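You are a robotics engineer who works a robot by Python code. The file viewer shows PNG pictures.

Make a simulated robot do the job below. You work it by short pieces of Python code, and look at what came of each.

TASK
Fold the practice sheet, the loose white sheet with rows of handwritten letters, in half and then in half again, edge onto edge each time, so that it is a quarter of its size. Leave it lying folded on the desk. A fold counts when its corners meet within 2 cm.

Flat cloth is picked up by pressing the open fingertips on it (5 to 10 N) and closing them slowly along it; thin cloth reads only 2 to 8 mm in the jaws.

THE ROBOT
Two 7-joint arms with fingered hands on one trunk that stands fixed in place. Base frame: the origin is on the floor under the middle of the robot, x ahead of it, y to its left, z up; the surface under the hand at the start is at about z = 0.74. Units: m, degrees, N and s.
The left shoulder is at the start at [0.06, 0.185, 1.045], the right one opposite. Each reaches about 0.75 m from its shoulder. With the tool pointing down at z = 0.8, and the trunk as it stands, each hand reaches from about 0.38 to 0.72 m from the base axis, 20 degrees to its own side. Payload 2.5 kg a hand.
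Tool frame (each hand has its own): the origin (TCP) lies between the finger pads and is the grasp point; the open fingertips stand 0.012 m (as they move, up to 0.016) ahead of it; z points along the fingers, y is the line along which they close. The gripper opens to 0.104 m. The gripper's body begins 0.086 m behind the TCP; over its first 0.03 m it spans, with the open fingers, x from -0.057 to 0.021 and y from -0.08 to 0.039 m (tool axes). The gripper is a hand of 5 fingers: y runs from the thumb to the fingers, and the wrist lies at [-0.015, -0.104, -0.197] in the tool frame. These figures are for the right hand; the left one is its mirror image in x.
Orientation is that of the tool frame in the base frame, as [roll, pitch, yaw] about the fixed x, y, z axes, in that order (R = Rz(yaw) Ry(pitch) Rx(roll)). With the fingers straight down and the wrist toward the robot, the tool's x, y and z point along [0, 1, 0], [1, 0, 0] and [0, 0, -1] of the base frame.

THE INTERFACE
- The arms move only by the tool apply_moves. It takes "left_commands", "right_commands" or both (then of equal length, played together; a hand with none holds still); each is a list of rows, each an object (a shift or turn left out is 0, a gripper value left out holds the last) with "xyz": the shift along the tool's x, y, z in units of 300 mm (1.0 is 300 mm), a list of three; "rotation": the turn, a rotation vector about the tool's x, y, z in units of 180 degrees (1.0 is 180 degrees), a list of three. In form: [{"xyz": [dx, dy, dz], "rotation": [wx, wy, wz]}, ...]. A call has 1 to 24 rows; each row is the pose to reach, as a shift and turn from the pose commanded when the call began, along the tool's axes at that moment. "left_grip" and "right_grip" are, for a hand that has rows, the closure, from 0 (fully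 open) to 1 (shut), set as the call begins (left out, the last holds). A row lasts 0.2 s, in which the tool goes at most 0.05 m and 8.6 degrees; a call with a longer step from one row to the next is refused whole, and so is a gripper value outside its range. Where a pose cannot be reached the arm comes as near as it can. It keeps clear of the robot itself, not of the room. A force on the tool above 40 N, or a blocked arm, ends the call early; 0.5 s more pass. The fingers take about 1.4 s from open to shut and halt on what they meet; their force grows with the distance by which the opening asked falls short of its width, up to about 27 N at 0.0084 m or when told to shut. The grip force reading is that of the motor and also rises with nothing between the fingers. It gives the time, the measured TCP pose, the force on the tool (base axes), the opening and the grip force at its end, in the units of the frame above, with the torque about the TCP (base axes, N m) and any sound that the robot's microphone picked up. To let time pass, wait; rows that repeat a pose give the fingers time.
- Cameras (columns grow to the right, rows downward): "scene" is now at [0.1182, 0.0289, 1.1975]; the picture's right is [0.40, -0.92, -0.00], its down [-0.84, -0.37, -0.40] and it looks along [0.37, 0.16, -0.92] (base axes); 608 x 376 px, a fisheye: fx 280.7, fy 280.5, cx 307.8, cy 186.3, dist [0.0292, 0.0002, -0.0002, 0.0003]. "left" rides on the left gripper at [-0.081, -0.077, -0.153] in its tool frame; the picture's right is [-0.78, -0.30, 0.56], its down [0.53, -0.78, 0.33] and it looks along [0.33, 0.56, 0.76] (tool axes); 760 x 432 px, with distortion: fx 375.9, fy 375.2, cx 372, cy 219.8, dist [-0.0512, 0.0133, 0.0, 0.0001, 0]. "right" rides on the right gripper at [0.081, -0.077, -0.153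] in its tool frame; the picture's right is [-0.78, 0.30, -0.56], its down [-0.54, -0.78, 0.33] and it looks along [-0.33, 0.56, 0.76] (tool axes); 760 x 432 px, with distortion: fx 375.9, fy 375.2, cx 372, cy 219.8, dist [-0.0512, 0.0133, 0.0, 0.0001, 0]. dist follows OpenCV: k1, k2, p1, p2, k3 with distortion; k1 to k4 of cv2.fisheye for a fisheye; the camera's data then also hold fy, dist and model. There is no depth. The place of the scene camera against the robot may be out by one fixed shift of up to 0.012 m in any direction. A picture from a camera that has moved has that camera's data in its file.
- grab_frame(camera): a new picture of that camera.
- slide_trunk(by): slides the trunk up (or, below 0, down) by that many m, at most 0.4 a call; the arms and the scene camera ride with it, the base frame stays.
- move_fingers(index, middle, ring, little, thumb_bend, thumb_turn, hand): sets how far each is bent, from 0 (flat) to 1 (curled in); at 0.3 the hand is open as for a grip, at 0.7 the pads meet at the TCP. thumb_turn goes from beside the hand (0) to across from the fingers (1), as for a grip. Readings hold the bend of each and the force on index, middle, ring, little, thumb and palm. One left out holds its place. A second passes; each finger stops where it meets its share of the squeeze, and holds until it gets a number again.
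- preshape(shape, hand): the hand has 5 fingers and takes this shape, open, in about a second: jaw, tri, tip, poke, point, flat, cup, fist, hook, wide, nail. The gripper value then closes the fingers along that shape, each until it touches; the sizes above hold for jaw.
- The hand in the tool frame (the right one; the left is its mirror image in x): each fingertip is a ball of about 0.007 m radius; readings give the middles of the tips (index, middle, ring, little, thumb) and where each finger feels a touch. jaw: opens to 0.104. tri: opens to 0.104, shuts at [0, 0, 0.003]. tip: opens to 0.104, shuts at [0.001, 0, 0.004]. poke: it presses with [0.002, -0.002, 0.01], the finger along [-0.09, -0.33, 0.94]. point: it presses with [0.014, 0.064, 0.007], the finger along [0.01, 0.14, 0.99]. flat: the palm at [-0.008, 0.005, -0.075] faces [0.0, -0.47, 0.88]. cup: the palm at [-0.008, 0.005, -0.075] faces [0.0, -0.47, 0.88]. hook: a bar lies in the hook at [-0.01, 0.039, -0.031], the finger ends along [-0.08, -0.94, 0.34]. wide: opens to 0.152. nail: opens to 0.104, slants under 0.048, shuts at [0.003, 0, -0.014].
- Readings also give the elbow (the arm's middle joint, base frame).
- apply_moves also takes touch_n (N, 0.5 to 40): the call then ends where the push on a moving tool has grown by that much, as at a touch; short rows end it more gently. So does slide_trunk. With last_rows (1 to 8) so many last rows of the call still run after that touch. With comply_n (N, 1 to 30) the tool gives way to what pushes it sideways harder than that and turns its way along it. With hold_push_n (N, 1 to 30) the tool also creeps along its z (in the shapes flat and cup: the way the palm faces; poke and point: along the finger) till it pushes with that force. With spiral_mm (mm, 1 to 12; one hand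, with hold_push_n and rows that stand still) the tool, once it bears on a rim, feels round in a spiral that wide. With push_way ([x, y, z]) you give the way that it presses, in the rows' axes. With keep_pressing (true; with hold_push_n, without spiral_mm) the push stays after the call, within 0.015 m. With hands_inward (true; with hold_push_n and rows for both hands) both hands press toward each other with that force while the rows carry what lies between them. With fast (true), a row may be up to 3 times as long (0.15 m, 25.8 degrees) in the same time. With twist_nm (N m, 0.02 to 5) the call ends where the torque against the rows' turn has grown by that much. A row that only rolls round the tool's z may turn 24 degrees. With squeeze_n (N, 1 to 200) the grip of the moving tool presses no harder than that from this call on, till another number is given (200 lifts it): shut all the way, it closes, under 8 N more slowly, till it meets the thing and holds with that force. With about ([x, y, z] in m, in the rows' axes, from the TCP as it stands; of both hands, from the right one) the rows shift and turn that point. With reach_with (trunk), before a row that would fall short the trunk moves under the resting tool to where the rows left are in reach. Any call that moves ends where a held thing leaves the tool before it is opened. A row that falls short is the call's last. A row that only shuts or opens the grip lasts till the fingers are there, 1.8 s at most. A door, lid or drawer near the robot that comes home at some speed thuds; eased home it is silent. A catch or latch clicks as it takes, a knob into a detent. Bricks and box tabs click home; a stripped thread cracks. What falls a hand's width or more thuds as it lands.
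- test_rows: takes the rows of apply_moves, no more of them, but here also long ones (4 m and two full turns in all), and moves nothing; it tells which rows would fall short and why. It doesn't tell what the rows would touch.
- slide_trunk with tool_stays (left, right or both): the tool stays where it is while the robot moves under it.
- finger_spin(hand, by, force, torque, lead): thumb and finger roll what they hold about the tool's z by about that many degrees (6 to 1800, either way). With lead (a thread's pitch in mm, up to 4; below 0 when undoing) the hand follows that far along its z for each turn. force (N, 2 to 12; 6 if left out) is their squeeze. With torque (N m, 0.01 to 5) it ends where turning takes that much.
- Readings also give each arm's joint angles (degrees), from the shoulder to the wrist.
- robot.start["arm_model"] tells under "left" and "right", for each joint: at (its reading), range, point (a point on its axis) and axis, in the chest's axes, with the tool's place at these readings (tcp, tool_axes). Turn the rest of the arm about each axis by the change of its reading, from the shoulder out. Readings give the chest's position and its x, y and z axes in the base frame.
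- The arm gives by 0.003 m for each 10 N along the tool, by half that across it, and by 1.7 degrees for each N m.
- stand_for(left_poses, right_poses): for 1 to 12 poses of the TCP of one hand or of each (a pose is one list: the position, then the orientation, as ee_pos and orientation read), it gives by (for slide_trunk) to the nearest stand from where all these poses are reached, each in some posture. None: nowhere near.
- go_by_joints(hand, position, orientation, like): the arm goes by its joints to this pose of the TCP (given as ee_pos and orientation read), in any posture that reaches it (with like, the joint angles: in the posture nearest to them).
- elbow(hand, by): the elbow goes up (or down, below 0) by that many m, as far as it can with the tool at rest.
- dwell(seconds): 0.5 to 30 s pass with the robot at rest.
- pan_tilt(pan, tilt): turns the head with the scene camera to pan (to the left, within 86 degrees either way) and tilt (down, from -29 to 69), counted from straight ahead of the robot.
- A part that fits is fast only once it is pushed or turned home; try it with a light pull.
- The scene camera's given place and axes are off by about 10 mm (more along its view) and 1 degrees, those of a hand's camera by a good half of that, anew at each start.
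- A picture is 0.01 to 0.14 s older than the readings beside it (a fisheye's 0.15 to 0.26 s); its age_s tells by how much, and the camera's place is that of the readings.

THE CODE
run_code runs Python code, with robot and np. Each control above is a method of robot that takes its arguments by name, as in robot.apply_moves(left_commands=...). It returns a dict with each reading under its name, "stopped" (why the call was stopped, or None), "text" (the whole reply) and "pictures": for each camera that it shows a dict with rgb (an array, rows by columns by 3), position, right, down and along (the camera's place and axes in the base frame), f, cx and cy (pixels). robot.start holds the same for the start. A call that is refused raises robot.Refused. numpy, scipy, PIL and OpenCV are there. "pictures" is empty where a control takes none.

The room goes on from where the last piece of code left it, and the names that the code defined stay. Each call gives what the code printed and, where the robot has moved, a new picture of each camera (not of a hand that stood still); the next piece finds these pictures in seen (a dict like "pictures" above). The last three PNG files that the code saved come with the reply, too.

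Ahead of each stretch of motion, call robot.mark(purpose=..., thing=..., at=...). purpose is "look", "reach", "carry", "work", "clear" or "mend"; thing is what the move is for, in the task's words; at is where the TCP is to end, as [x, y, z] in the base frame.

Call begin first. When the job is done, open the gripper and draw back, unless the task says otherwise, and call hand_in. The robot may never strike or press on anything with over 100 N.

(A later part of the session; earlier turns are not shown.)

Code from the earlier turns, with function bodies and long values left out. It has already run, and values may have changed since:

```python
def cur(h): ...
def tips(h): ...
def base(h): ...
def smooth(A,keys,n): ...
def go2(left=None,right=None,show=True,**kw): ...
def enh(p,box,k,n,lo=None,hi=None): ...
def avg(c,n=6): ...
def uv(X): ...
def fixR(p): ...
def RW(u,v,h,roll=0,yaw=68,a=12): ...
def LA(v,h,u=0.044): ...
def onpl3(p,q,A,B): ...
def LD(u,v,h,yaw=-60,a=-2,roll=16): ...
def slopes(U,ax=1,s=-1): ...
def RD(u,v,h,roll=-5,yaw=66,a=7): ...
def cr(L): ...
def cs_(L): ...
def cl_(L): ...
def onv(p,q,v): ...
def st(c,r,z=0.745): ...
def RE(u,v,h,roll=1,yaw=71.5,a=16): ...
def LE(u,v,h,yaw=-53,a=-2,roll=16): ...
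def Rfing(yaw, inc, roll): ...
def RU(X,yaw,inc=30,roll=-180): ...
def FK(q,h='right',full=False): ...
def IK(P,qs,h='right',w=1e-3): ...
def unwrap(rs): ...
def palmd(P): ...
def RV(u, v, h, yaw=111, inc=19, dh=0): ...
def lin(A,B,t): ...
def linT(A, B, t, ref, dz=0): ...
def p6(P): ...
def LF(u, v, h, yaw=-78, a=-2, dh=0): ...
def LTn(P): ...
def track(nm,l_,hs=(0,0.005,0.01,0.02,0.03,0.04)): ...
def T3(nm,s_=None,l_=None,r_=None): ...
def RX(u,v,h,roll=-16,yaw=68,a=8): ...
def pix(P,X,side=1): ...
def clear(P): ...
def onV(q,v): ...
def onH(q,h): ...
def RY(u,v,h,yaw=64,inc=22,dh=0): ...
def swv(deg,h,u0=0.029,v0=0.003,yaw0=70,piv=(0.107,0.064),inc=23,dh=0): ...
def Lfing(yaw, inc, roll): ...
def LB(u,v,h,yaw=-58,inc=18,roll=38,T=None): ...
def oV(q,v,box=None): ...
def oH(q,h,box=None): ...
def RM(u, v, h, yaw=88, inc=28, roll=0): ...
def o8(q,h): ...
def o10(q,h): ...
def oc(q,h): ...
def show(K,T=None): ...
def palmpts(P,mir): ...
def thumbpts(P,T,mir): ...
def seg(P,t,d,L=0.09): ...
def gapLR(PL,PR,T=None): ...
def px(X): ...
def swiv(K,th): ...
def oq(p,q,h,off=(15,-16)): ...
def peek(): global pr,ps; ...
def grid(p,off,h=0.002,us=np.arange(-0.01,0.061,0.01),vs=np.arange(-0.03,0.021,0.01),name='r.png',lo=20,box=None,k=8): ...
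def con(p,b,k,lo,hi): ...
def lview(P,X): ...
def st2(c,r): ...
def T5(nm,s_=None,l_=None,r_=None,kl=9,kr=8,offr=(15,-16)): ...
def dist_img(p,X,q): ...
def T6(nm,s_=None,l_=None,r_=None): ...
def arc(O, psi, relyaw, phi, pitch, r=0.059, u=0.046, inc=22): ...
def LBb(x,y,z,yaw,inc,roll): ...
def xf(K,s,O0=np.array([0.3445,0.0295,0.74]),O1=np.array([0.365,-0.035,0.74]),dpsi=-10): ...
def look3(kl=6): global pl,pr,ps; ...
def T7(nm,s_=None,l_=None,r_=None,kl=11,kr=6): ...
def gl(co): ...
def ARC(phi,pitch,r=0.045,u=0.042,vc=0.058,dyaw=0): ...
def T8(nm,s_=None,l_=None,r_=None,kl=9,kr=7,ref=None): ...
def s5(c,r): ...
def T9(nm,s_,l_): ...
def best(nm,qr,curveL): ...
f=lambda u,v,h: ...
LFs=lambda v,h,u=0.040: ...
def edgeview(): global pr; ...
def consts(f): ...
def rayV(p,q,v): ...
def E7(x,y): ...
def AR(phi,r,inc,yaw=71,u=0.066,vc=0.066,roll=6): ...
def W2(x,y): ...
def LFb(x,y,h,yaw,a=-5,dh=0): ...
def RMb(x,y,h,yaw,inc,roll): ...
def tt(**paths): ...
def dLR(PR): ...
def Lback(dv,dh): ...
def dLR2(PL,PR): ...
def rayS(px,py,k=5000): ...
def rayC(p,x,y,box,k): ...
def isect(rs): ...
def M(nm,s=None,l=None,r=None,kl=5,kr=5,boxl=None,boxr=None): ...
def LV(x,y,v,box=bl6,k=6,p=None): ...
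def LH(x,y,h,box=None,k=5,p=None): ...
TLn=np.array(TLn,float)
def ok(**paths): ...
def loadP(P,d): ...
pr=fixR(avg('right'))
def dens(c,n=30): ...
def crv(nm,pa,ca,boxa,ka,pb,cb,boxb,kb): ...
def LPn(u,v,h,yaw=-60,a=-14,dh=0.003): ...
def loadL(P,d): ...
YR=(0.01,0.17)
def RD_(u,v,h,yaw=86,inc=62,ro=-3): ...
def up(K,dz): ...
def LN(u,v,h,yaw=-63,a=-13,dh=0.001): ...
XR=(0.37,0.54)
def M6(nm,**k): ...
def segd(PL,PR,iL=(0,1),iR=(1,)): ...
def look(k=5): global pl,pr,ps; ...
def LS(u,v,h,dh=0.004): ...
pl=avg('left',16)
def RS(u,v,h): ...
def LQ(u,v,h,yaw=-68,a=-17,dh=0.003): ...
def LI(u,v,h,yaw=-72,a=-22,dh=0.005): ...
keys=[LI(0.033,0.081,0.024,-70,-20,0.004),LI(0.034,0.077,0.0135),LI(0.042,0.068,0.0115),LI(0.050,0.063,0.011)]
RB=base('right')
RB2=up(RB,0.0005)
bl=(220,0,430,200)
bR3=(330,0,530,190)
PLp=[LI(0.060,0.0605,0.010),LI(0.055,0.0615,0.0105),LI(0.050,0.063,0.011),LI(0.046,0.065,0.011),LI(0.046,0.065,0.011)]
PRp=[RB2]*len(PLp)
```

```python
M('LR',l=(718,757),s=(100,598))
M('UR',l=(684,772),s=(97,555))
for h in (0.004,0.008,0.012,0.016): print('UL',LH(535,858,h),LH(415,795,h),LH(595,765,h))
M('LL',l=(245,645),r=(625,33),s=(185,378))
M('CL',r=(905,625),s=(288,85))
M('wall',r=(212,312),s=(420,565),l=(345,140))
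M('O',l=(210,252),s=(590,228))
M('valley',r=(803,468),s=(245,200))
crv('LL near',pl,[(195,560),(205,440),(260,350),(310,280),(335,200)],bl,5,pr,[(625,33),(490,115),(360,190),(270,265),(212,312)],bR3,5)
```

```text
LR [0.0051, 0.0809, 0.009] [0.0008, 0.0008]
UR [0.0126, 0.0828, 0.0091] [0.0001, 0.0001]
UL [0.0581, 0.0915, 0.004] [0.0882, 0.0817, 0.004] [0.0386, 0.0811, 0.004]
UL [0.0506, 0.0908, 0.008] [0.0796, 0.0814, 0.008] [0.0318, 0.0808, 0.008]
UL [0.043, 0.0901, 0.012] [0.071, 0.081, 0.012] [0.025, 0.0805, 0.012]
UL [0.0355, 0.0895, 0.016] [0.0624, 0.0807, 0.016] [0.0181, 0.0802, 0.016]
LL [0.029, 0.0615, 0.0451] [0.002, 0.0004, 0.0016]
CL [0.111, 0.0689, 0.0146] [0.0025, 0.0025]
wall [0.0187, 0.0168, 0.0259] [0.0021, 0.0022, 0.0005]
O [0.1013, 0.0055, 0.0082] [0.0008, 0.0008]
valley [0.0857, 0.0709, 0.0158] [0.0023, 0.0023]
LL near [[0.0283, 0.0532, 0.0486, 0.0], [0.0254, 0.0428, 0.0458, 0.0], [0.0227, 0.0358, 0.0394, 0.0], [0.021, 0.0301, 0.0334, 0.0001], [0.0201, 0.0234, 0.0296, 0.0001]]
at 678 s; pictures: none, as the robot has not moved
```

```python
PD=LI(0.038,0.076,0.0078,-66,-19,0.005)
PLp=[LI(0.044,0.068,0.011,-71,-21.5),LI(0.041,0.072,0.011,-69,-20.5),LI(0.039,0.075,0.0105,-67,-19.5),PD,loadL(PD,0.002),loadL(PD,0.0035),loadL(PD,0.0035)]
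PRp=[RB2]*len(PLp)
print(min(palmd(p).min() for p in PLp))
ok(left=PLp,right=PRp)
robot.mark(purpose='mend',thing='practice sheet: pin the inner corner',at=PD[0].tolist())
r=go2(left=PLp,right=PRp)
look()
```

```text
0.011
stopped: None t 679.2 chest [0.0032, 0.0006, 1.0542]
left [0.4134, 0.2322, 0.7576] [-162.0, -35.8, 24.4] F [-0.7, -0.6, 1.8] w 0.169 g 0.1 ff [0.0, 0.0, 0.0, 0.1, 0.1, 0.1] q [-61.6, 128.5, 25.3, 130.9, 19.2, -46.8, 42.8]
right [0.4607, -0.0276, 0.7717] [-157.7, 1.2, 172.2] F [0.0, 0.7, 2.6] w 0.0993 g 0.0 ff [0.1, 0.1, 0.1, 0.0, 0.0, 0.0] q [70.3, 18.3, -72.1, 79.0, -105.5, 83.4, 154.1]
R [[0.0902, 0.02, 0.0069]] L [[0.039, 0.0748, 0.0089], [0.0598, 0.0891, 0.0117]]
at 679 s; pictures: scene, left, r.png, s.png, l.png
```

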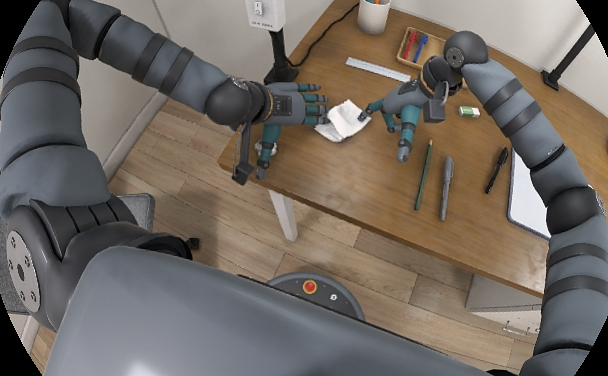

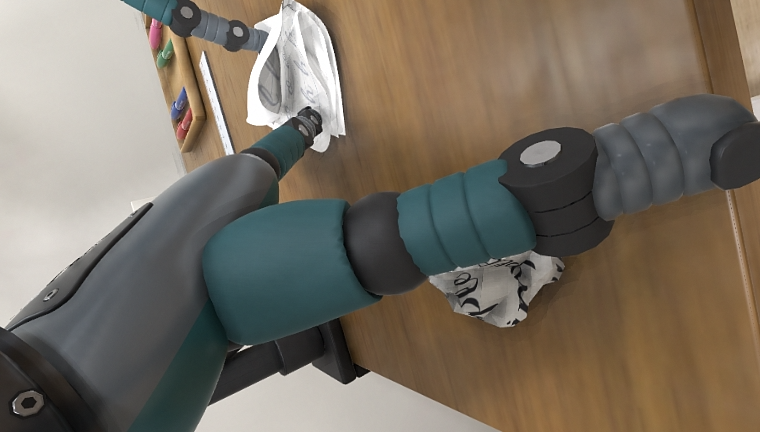

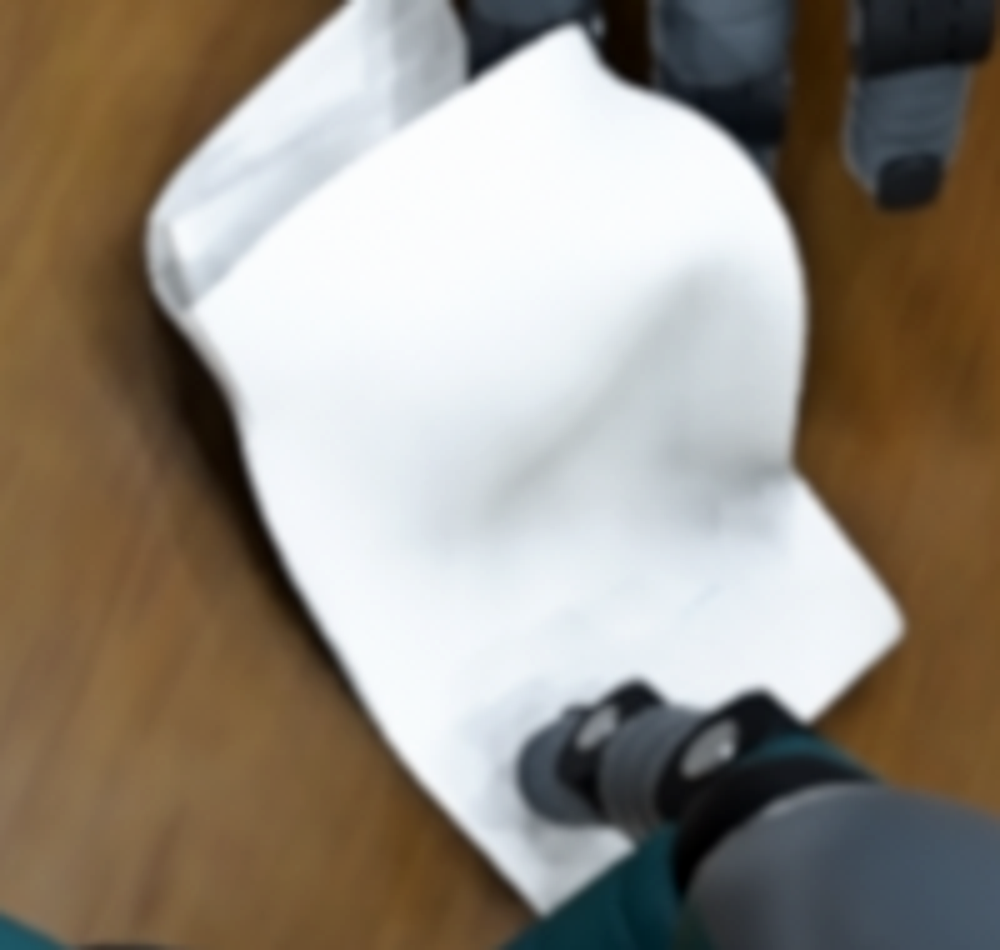

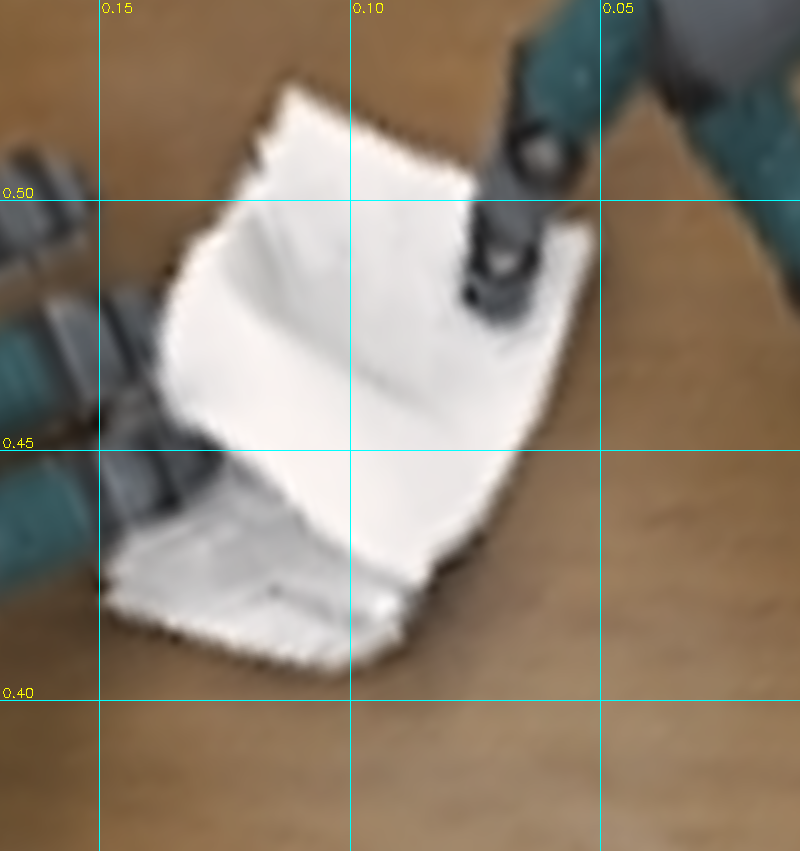

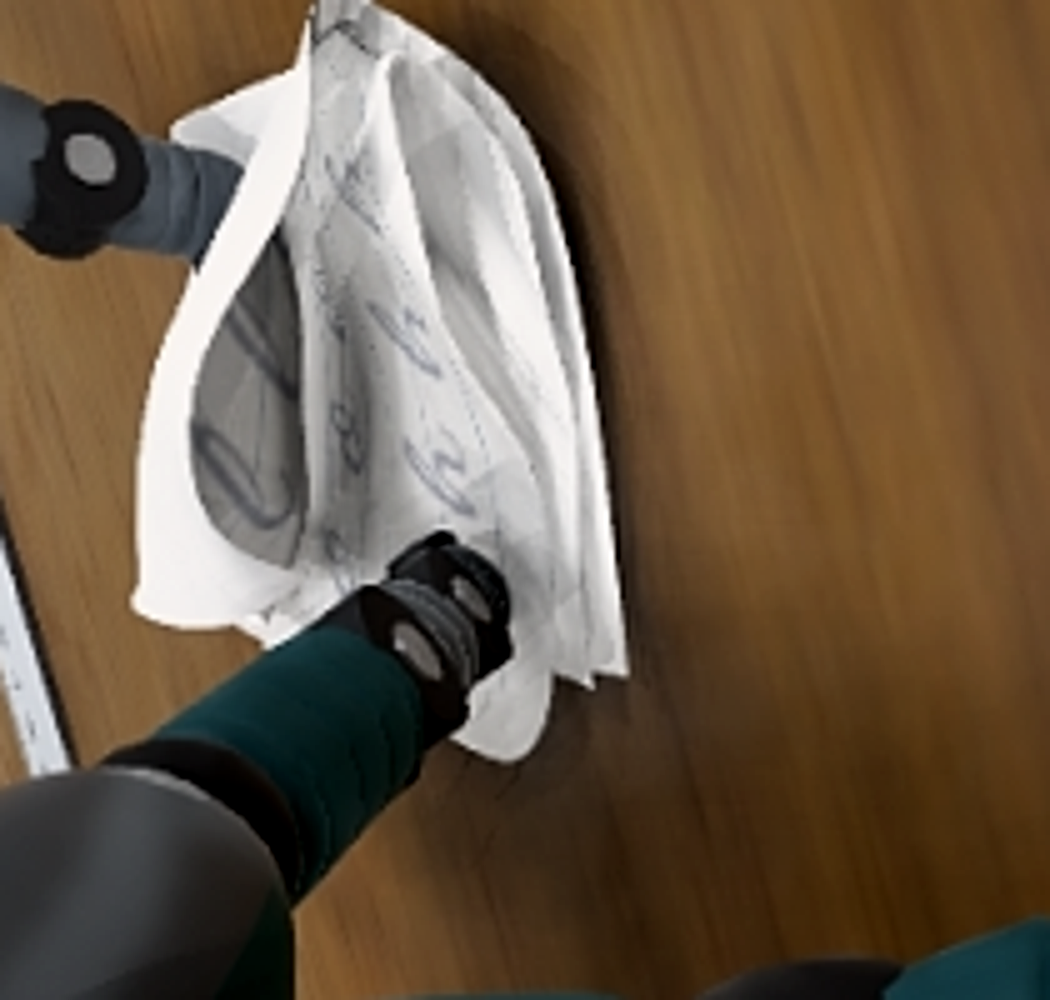

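```python
M('LR',l=(627,676),s=(103,600))
M('UR',l=(592,688),s=(105,570))
for h in (0.003,0.008): print('UL',LH(510,764,h),LH(455,740,h),LH(553,680,h))
M('LL',l=(293,570),r=(580,20),s=(168,410))
M('CL',r=(905,628),s=(290,85))
M('wall',r=(192,308),s=(420,580),l=(315,50))
M('valley',r=(792,462),s=(228,215))
crv('LL near',pl,[(220,530),(192,430),(215,320),(270,235),(303,150)],bl,5,pr,[(580,20),(470,85),(350,160),(250,245),(192,308)],bR3,5)
crv('LL open',pl,[(200,627),(150,615),(134,600)],bl,5,pr,[(580,20),(610,70),(690,108),(760,170),(800,260),(800,380),(792,462)],bR3,5)
crv('UL near',pl,[(545,500),(480,390),(430,280),(395,120),(385,62)],bl,5,pr,[(440,0),(400,100),(330,160),(240,200),(170,228)],bR3,5)
```

```text
LR [0.007, 0.0819, 0.005] [0.0007, 0.0007]
UR [0.0123, 0.0826, 0.0063] [0.0009, 0.0009]
UL [0.0414, 0.0921, 0.003] [0.0555, 0.0892, 0.003] [0.0276, 0.0825, 0.003]
UL [0.0315, 0.0913, 0.008] [0.0449, 0.0885, 0.008] [0.0183, 0.0822, 0.008]
LL [0.0272, 0.068, 0.0334] [0.0017, 0.002, 0.0025]
CL [0.1112, 0.0686, 0.0145] [0.0025, 0.0025]
wall [0.0178, 0.0181, 0.0219] [0.0023, 0.0029, 0.0006]
valley [0.0866, 0.0759, 0.0097] [0.0023, 0.0023]
LL near [[0.0259, 0.0631, 0.0386, 0.0001], [0.0239, 0.0538, 0.0404, 0.0], [0.0211, 0.0442, 0.0371, 0.0], [0.0188, 0.0371, 0.0311, 0.0], [0.0178, 0.0297, 0.0268, 0.0001]]
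LL open [[0.0418, 0.072, 0.0372, 0.0], [0.0683, 0.0695, 0.0341, 0.0], [0.047, 0.0683, 0.0421, 0.0]]
UL near [[0.0196, 0.0636, 0.0052, 0.0], [0.0186, 0.0523, 0.0114, 0.0], [0.0162, 0.042, 0.0164, 0.0], [0.012, 0.0283, 0.0195, 0.0], [0.0105, 0.0237, 0.0204, 0.0001]]
at 679 s; pictures: none, as the robot has not moved
```

```python
LHb=base('left'); LHc=cur('left')
PRp=smooth(base('right'),[RS(0.091,0.014,0.020),RS(0.075,0.020,0.052),RS(0.048,0.040,0.066)],10)
PLp=[LHb]*len(PRp)
print(min(min(d[0] for d in segd(LHc,b)) for b in PRp))
ok(left=PLp,right=PRp)
robot.mark(purpose='reach',thing='practice sheet: top layer',at=PRp[-1][0].tolist())
r=go2(left=PLp,right=PRp)
bR3=(320,60,520,250)
look()
```

```text
0.0684
stopped: None t 681.5 chest [0.0035, 0.0009, 1.0541]
left [0.4137, 0.2326, 0.7575] [-162.0, -35.8, 24.4] F [-0.1, -0.4, 0.7] w 0.169 g 0.0 ff [0.1, 0.1, 0.0, 0.1, 0.0, 0.1] q [-61.5, 128.4, 25.3, 130.9, 19.2, -46.8, 42.8]
right [0.4245, 0.0031, 0.8328] [-157.2, 1.2, 172.2] F [0.1, 0.5, 0.4] w 0.0993 g 0.1 ff [0.1, 0.1, 0.0, 0.1, 0.1, 0.1] q [75.9, 15.9, -70.0, 88.5, -102.3, 91.1, 166.1]
R [[0.0472, 0.0404, 0.0675]] L [[0.0392, 0.0752, 0.0088], [0.06, 0.0895, 0.0116]]
at 682 s; pictures: scene, right, r.png, s.png, l.png
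```

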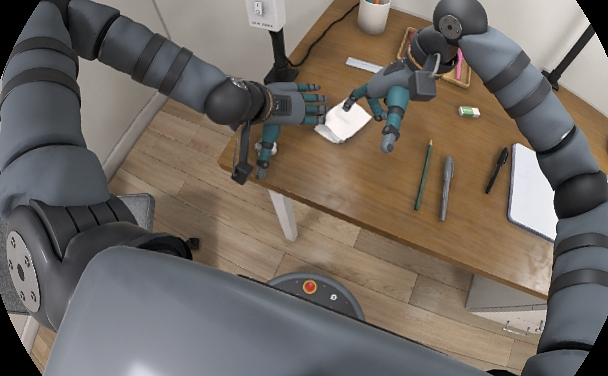

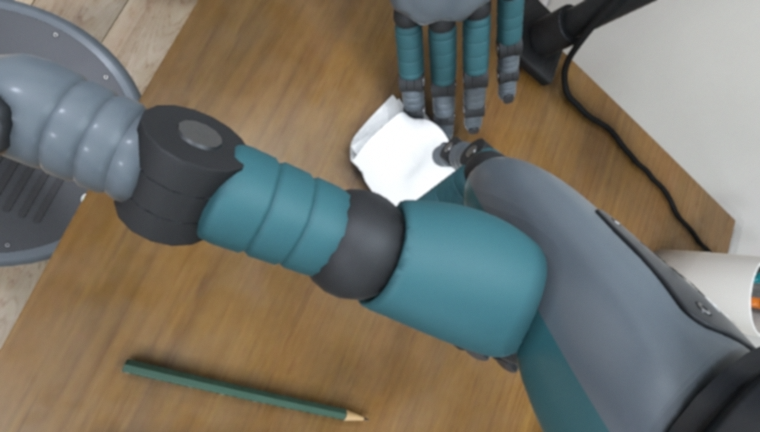

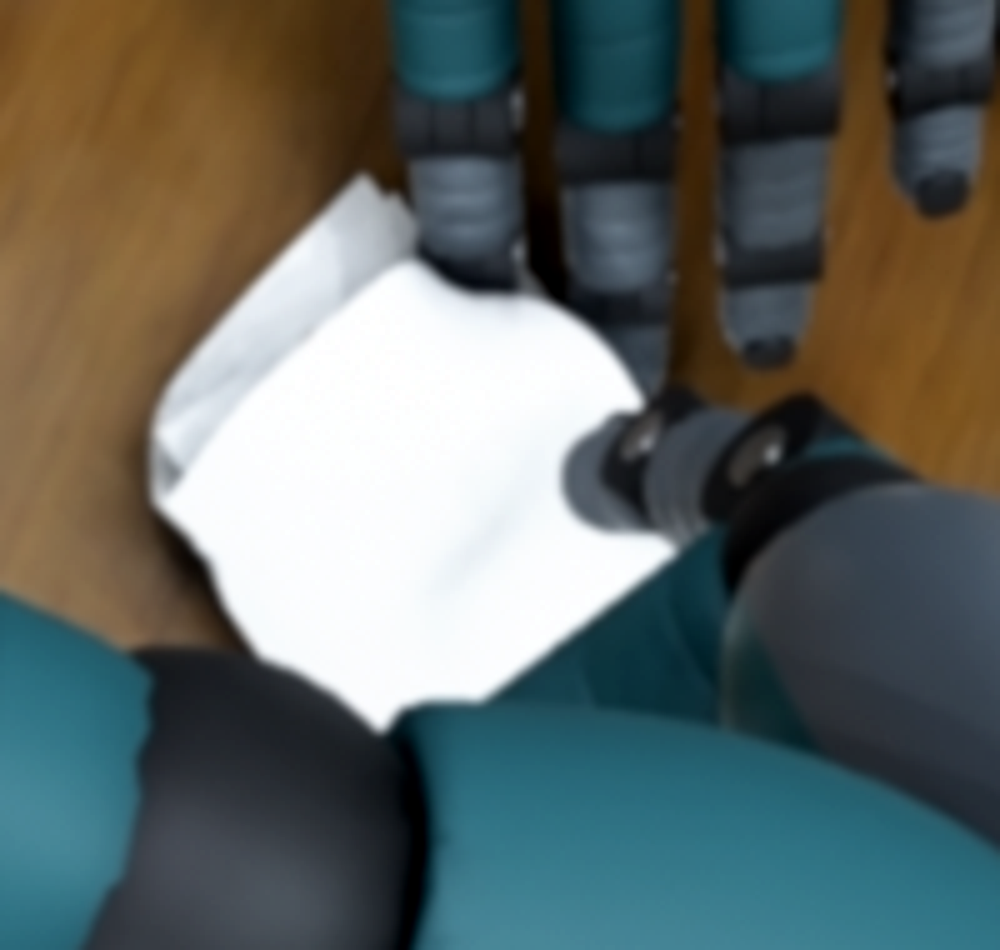

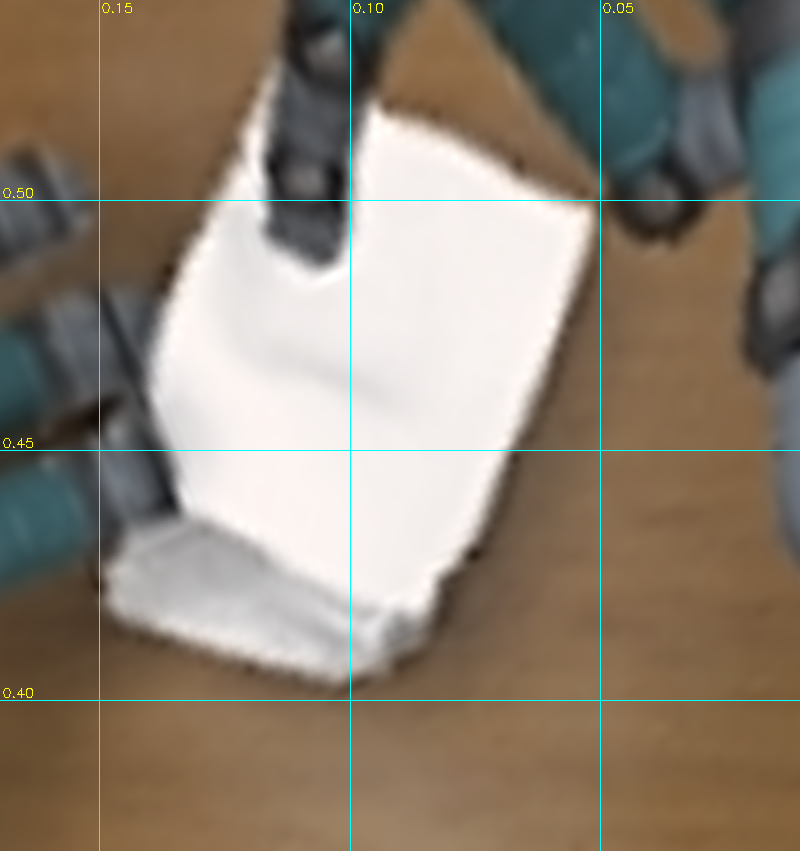

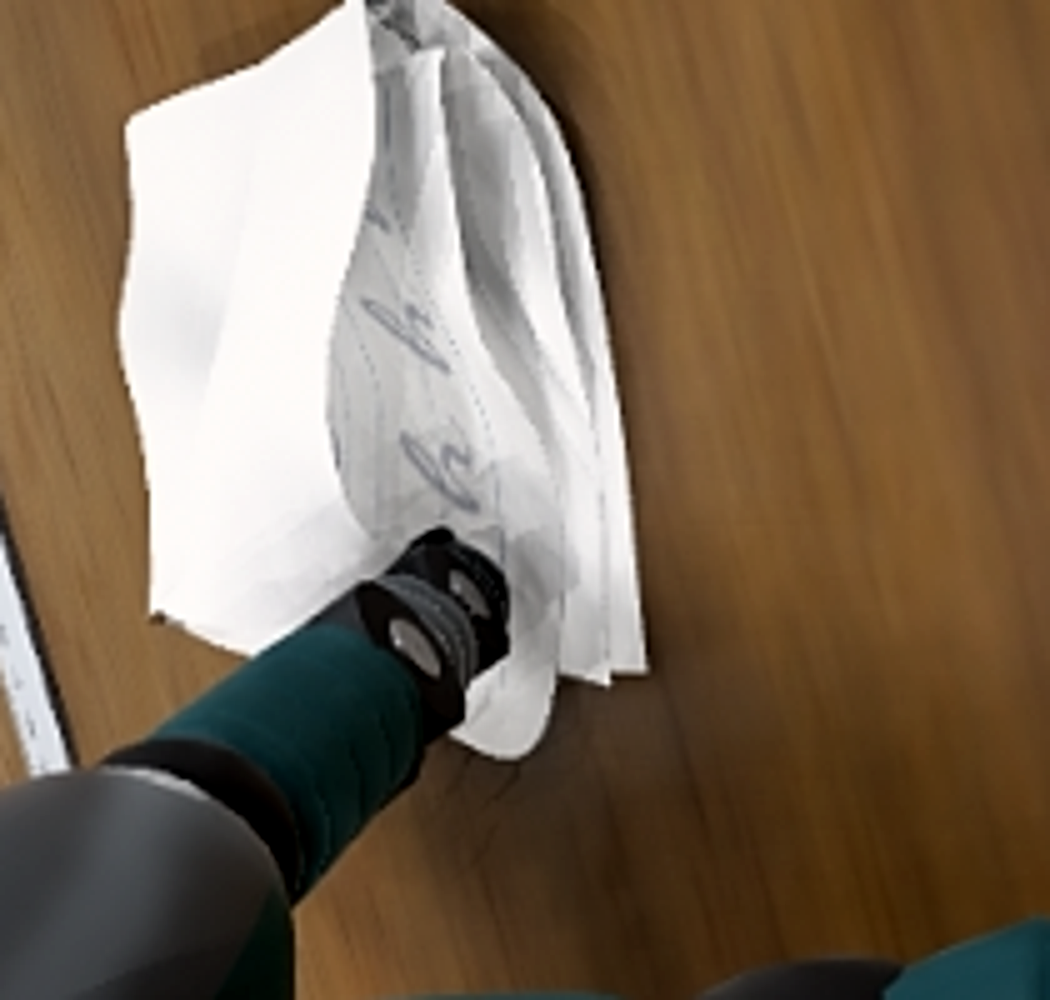

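```python
M('LR',l=(648,671),r=(365,172),s=(108,608))
M('UR',l=(610,686),r=(395,192))
for h in (0.003,0.008): print('UL',LH(515,761,h),LH(455,740,h),LH(557,680,h))
M('LL',l=(380,540),r=(415,258),s=(180,515))
M('O',l=(127,120),s=(597,205))
M('wall',r=(165,500),s=(425,615),l=(365,10))
print('CL',LH(150,615,0.02),LH(150,615,0.03))
crv('LL near',pl,[(345,490),(328,400),(345,280),(372,170),(372,70)],bl,5,pr,[(415,258),(330,315),(250,385),(200,450),(165,500)],bR3,5)
crv('LL open',pl,[(250,655),(200,635)],bl,5,pr,[(415,258),(460,290),(530,293),(590,325),(645,405)],bR3,5)
print('fold',[W2(XR[1]-y/5000,YR[1]-x/5000).round(4).tolist() for x,y in [(597,205),(540,370),(480,540),(425,615),(345,685),(108,608)]])
```

```text
LR [0.0078, 0.0833, 0.0033] [0.0027, 0.001, 0.0037]
UR [0.0138, 0.0855, 0.0052] [0.002, 0.002]
UL [0.04, 0.0922, 0.003] [0.0555, 0.0897, 0.003] [0.0267, 0.0831, 0.003]
UL [0.0301, 0.0914, 0.008] [0.0449, 0.089, 0.008] [0.0174, 0.0827, 0.008]
LL [0.0173, 0.0661, 0.0253] [0.0038, 0.0005, 0.0032]
O [0.1027, 0.0046, 0.013] [0.0013, 0.0013]
wall [0.0139, 0.017, 0.0185] [0.0029, 0.002, 0.001]
CL [0.1135, 0.069, 0.02] [0.0813, 0.0697, 0.03]
LL near [[0.0167, 0.0617, 0.0287, 0.0001], [0.0144, 0.0535, 0.0299, 0.0001], [0.0128, 0.0429, 0.0268, 0.0001], [0.0128, 0.0331, 0.0223, 0.0001], [0.0134, 0.0242, 0.0205, 0.0001]]
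LL open [[0.038, 0.0761, 0.0336, 0.0], [0.0384, 0.0734, 0.0385, 0.0]]
fold [[0.108, 0.0055], [0.0732, 0.0082], [0.0373, 0.0112], [0.02, 0.0181], [0.0024, 0.03], [0.0054, 0.0798]]
at 682 s; pictures: none, as the robot has not moved
```

```python
PRp=smooth(base('right'),[RS(0.037,0.044,0.046),RS(0.038,0.047,0.028),RS(0.042,0.051,0.014)],9)+[RS(0.0435,0.052,0.009),RS(0.044,0.052,0.0055),RS(0.044,0.052,0.005),RS(0.044,0.052,0.005)]
LHb=loadL(PD,0.0042)
PLp=[LHb]*len(PRp)
print(min(min(d[0] for d in segd(cur('left'),b)) for b in PRp))
ok(left=PLp,right=PRp)
robot.mark(purpose='work',thing='practice sheet: bring the top layer down onto the others',at=PRp[-1][0].tolist())
r=go2(left=PLp,right=PRp)
bR3=(330,20,530,210)
look()
```

```text
0.026
stopped: None t 684.2 chest [0.0033, 0.0008, 1.0542]
left [0.4136, 0.2327, 0.7574] [-162.0, -35.9, 24.5] F [-0.5, -0.4, 1.3] w 0.1691 g 0.1 ff [0.0, 0.0, 0.0, 0.1, 0.0, 0.0] q [-61.6, 128.4, 25.3, 130.8, 19.2, -46.8, 42.8]
right [0.4238, 0.017, 0.7737] [-157.3, 1.0, 172.2] F [-0.1, -1.4, 2.3] w 0.0993 g 0.0 ff [0.0, 0.1, 0.1, 0.0, 0.1, 0.0] q [69.8, 13.9, -74.2, 85.1, -108.0, 84.2, 164.6]
R [[0.0421, 0.0532, 0.0082]] L [[0.0393, 0.0754, 0.0087], [0.06, 0.0897, 0.0116]]
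at 684 s; pictures: scene, right, r.png, s.png, l.png
```

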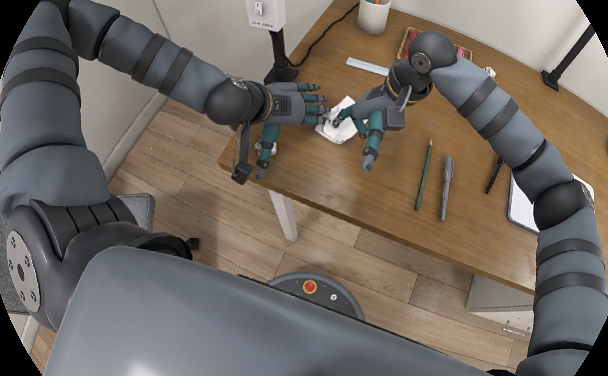

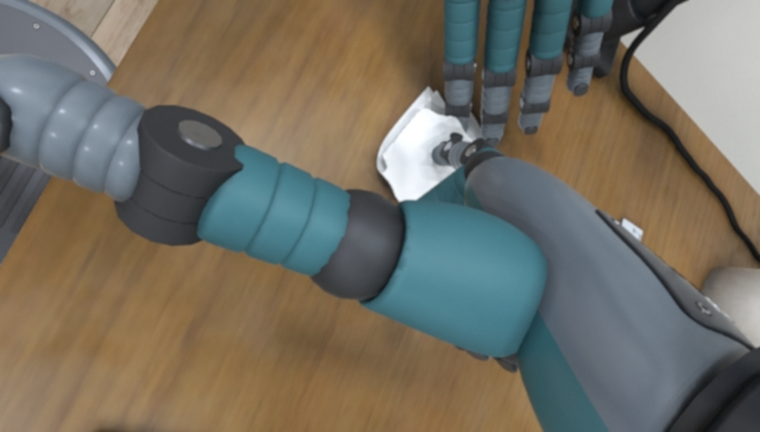

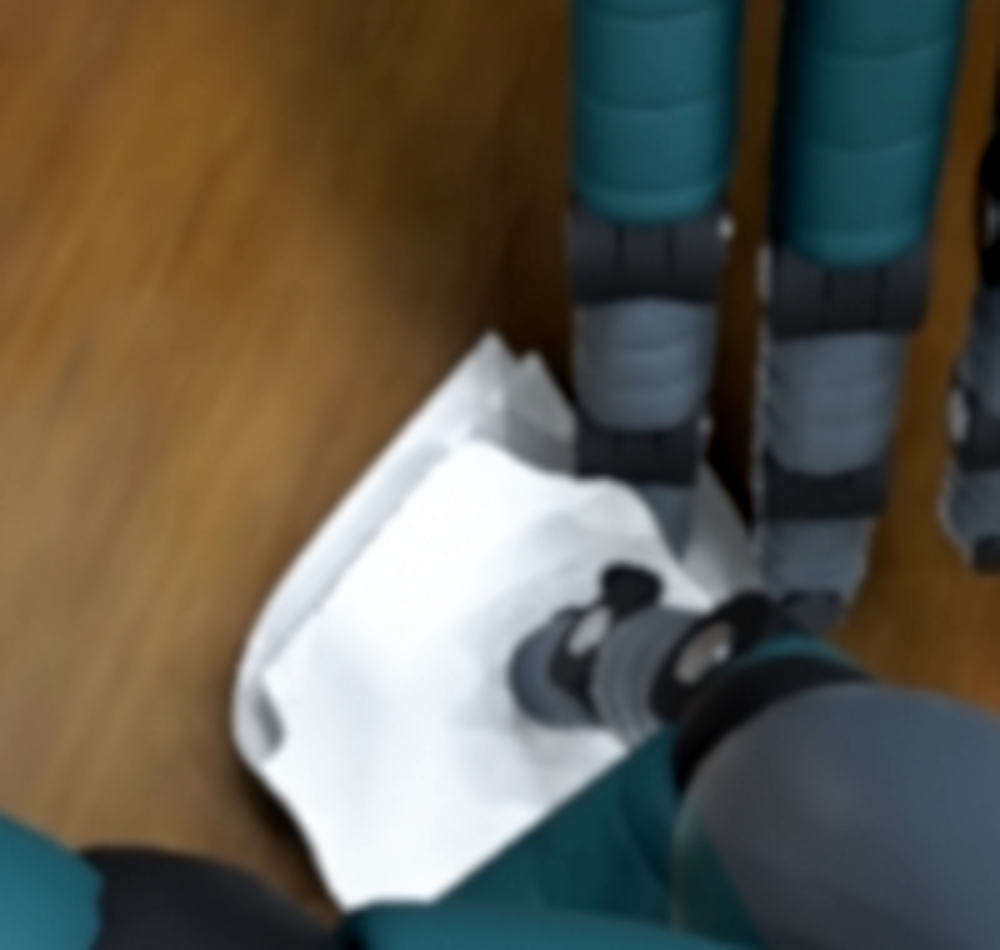

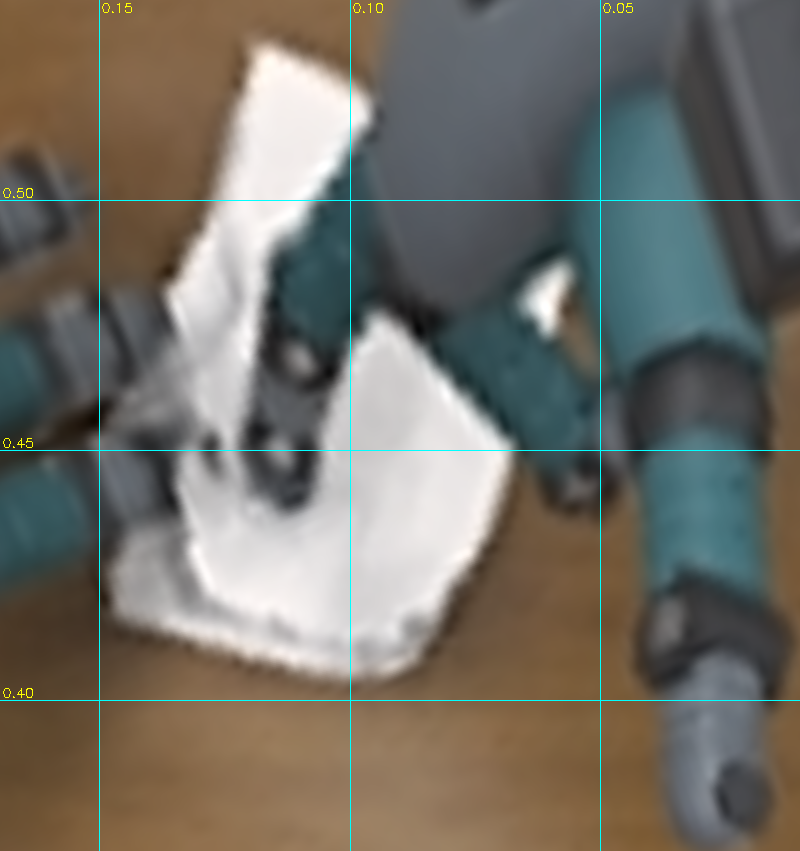

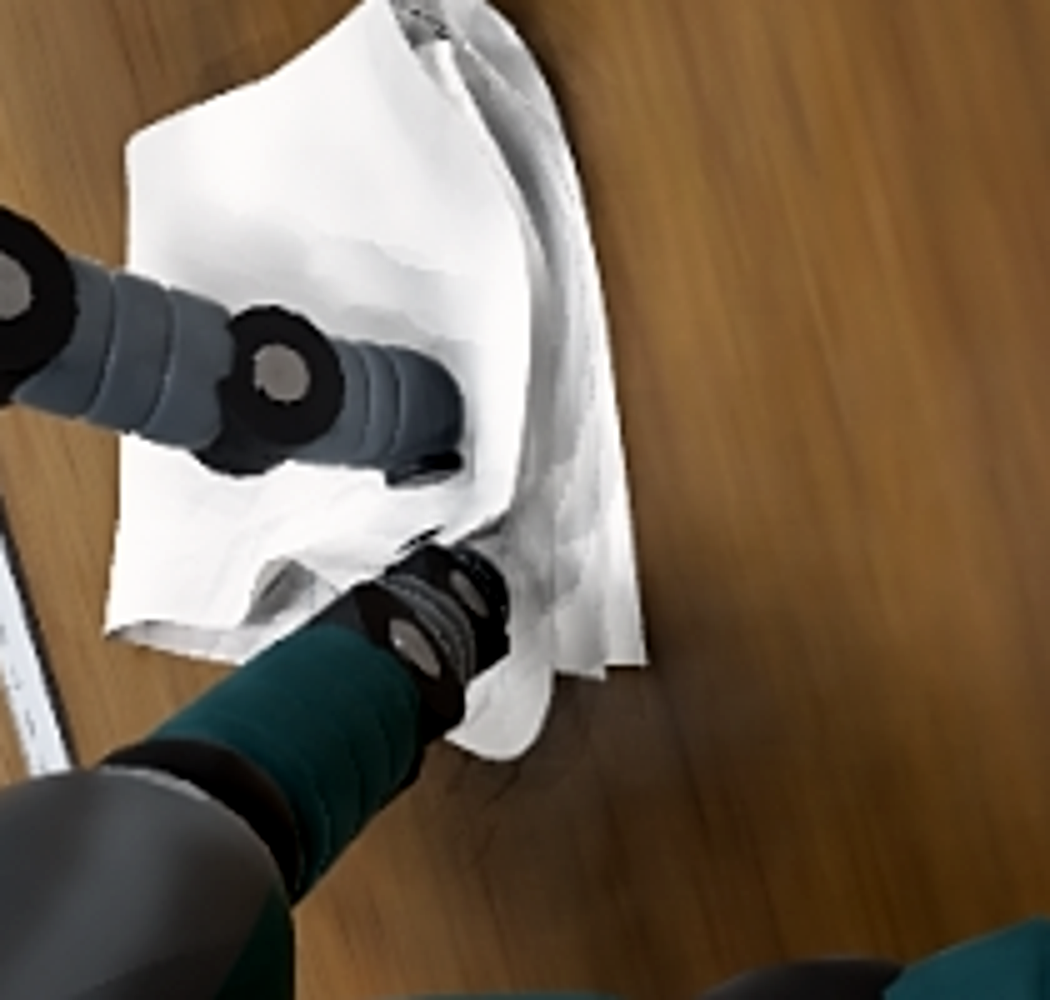

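```python
M('LR',l=(648,665),r=(493,331),s=(112,615))
M('UR',l=(606,680),r=(530,352))
M('LL',l=(510,512),r=(475,440),s=(205,590))
M('O',l=(128,140)  ,s=(597,205))
M('CL',l=(105,633),s=(262,40))
M('ruck',l=(285,560),s=(235,290))
M('ruck2',l=(245,625),s=(170,295))
crv('LL near',pl,[(522,430),(530,300),(505,190),(460,100)],bl,5,pr,[(475,440),(430,475),(370,545),(300,630),(265,675)],bR3,5)
enh(pl,(235,80,360,160),9,'l2.png',120,255)
```

```text
LR [0.008, 0.082, 0.002] [0.0024, 0.0003, 0.0022]
UR [0.0141, 0.0838, 0.0043] [0.0006, 0.0006]
LL [0.0128, 0.0633, 0.0113] [0.0039, 0.0026, 0.0014]
O [0.1043, 0.0059, 0.012] [0.0024, 0.0024]
CL [0.1041, 0.07, 0.0288] [0.0011, 0.0011]
ruck [0.0641, 0.0659, 0.0177] [0.0003, 0.0003]
ruck2 [0.0524, 0.0732, 0.0285] [0.0004, 0.0004]
LL near [[0.0125, 0.0576, 0.0104, 0.0], [0.0127, 0.0452, 0.0073, 0.0], [0.0121, 0.0351, 0.0087, 0.0], [0.0109, 0.0273, 0.0129, 0.0]]
at 684 s; pictures: l2.png
```

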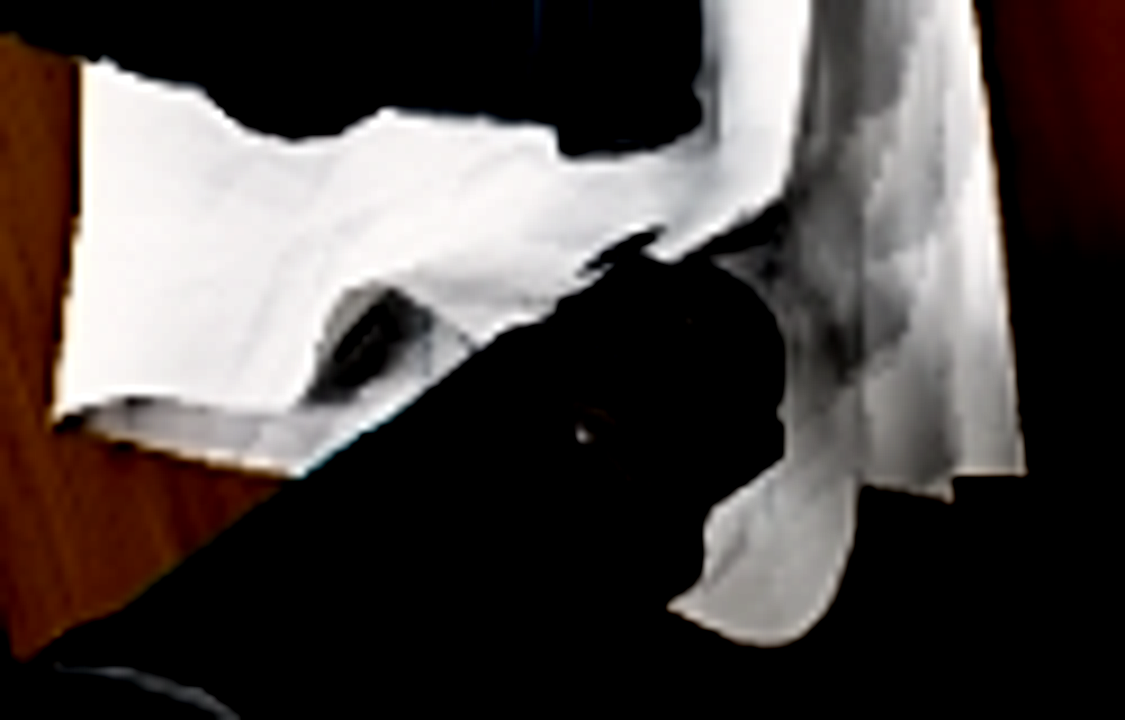

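```python
pl=avg('left',24); pr=fixR(avg('right',16))
enh(pl,(295,80,350,135),18,'l2.png',20,255)
enh(pr,(405,85,480,155),13,'r2.png',60,255)
```

```text
at 684 s; pictures: l2.png, r2.png
```

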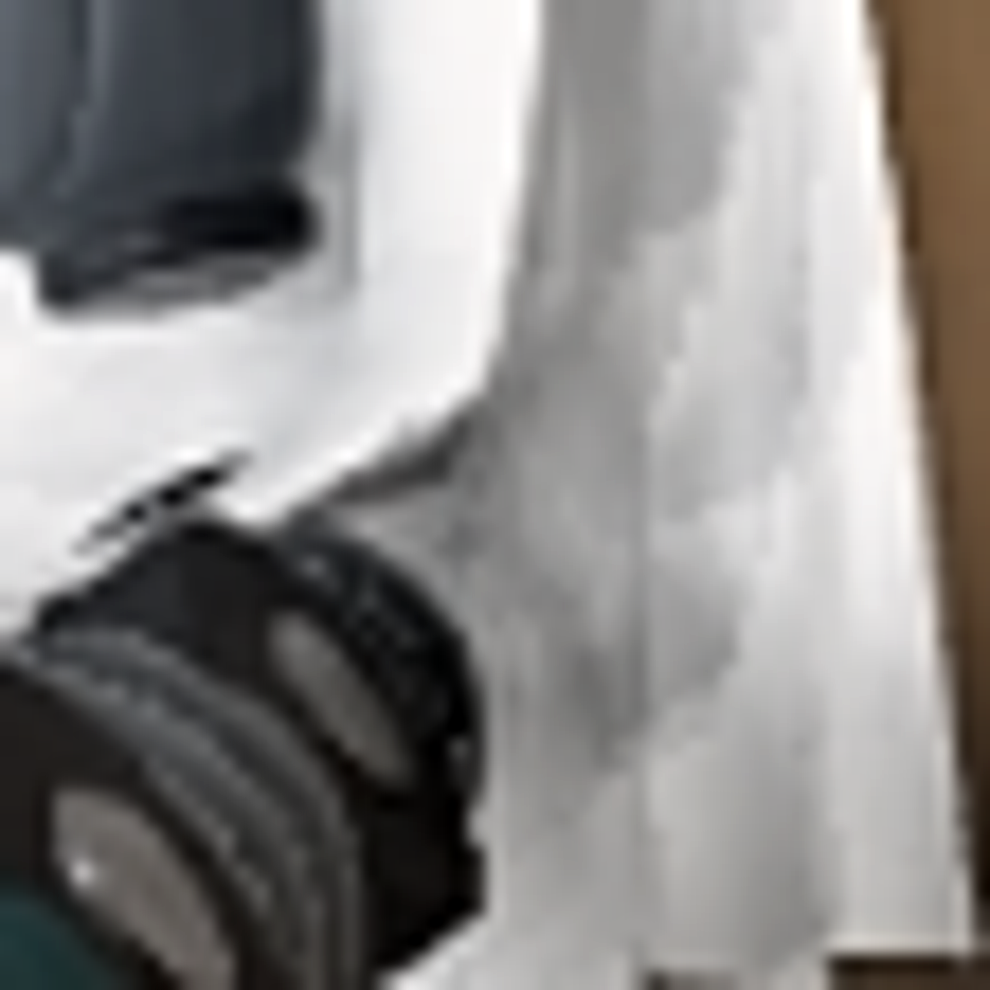

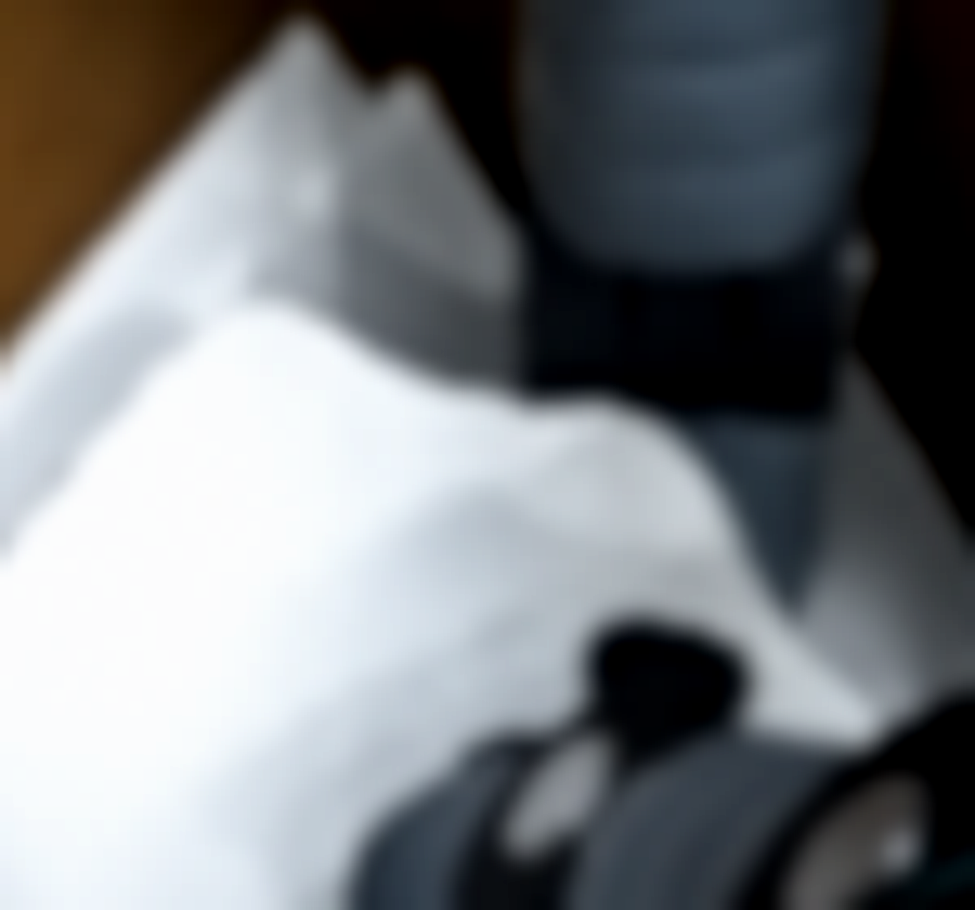

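```python
print('flap tip',LH((319.7-220)*5,106.1*5,0.003),LH((319.7-220)*5,106.1*5,0.006))
RHb=base('right')
PE=LI(0.026,0.098,0.020,-60,-17,0.004)
PLp=smooth(base('left'),[LI(0.037,0.078,0.010,-66,-19),LI(0.032,0.088,0.0125,-63,-18),PE],7)
print(min(palmd(p).min() for p in PLp))
PRp=[RHb]*len(PLp)
ok(left=PLp,right=PRp)
robot.mark(purpose='mend',thing='practice sheet: bent top corner',at=PE[0].tolist())
r=go2(left=PLp,right=PRp)
look(); enh(pl,(240,20,370,135),8,'l2.png',80,255)
```

```text
flap tip [0.0351, 0.0661, 0.003] [0.0293, 0.0663, 0.006]
0.015
stopped: stopped in row 7 (left hand): the held thing left the tool; the commanded pose is now the measured one t 686.2 chest [0.0034, 0.001, 1.0541]
left [0.4024, 0.2512, 0.7668] [-163.6, -33.5, 29.8] F [-0.5, -0.4, -0.9] w 0.1683 g 0.0 ff [0.0, 0.0, 0.0, 0.0, 0.0, 0.0] q [-54.8, 123.2, 21.0, 133.1, 23.5, -45.3, 40.7]
right [0.424, 0.0175, 0.7734] [-157.5, 0.9, 172.2] F [0.4, -0.4, 0.9] w 0.0993 g 0.1 ff [0.0, 0.1, 0.1, 0.1, 0.0, 0.0] q [69.7, 14.0, -74.1, 85.1, -108.0, 84.0, 164.5]
stopped: None t 687.4 chest [0.0033, 0.0011, 1.0541]
left [0.401, 0.2534, 0.7679] [-163.5, -33.3, 30.3] F [-0.3, 0.1, -0.2] w 0.1683 g 0.1 ff [0.1, 0.1, 0.0, 0.0, 0.1, 0.0] q [-54.1, 122.9, 20.5, 133.3, 24.1, -45.4, 40.5]
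right [0.4246, 0.016, 0.7744] [-156.8, 1.2, 172.8] F [-0.5, 0.2, 2.0] w 0.0993 g 0.1 ff [0.0, 0.0, 0.1, 0.1, 0.0, 0.0] q [70.0, 13.8, -74.4, 84.9, -107.9, 84.6, 164.0]
R [[0.0431, 0.0542, 0.0093]] L [[0.0284, 0.098, 0.0204], [0.0483, 0.1136, 0.0235]]
at 687 s; pictures: scene, left, s.png, l.png, l2.png
```

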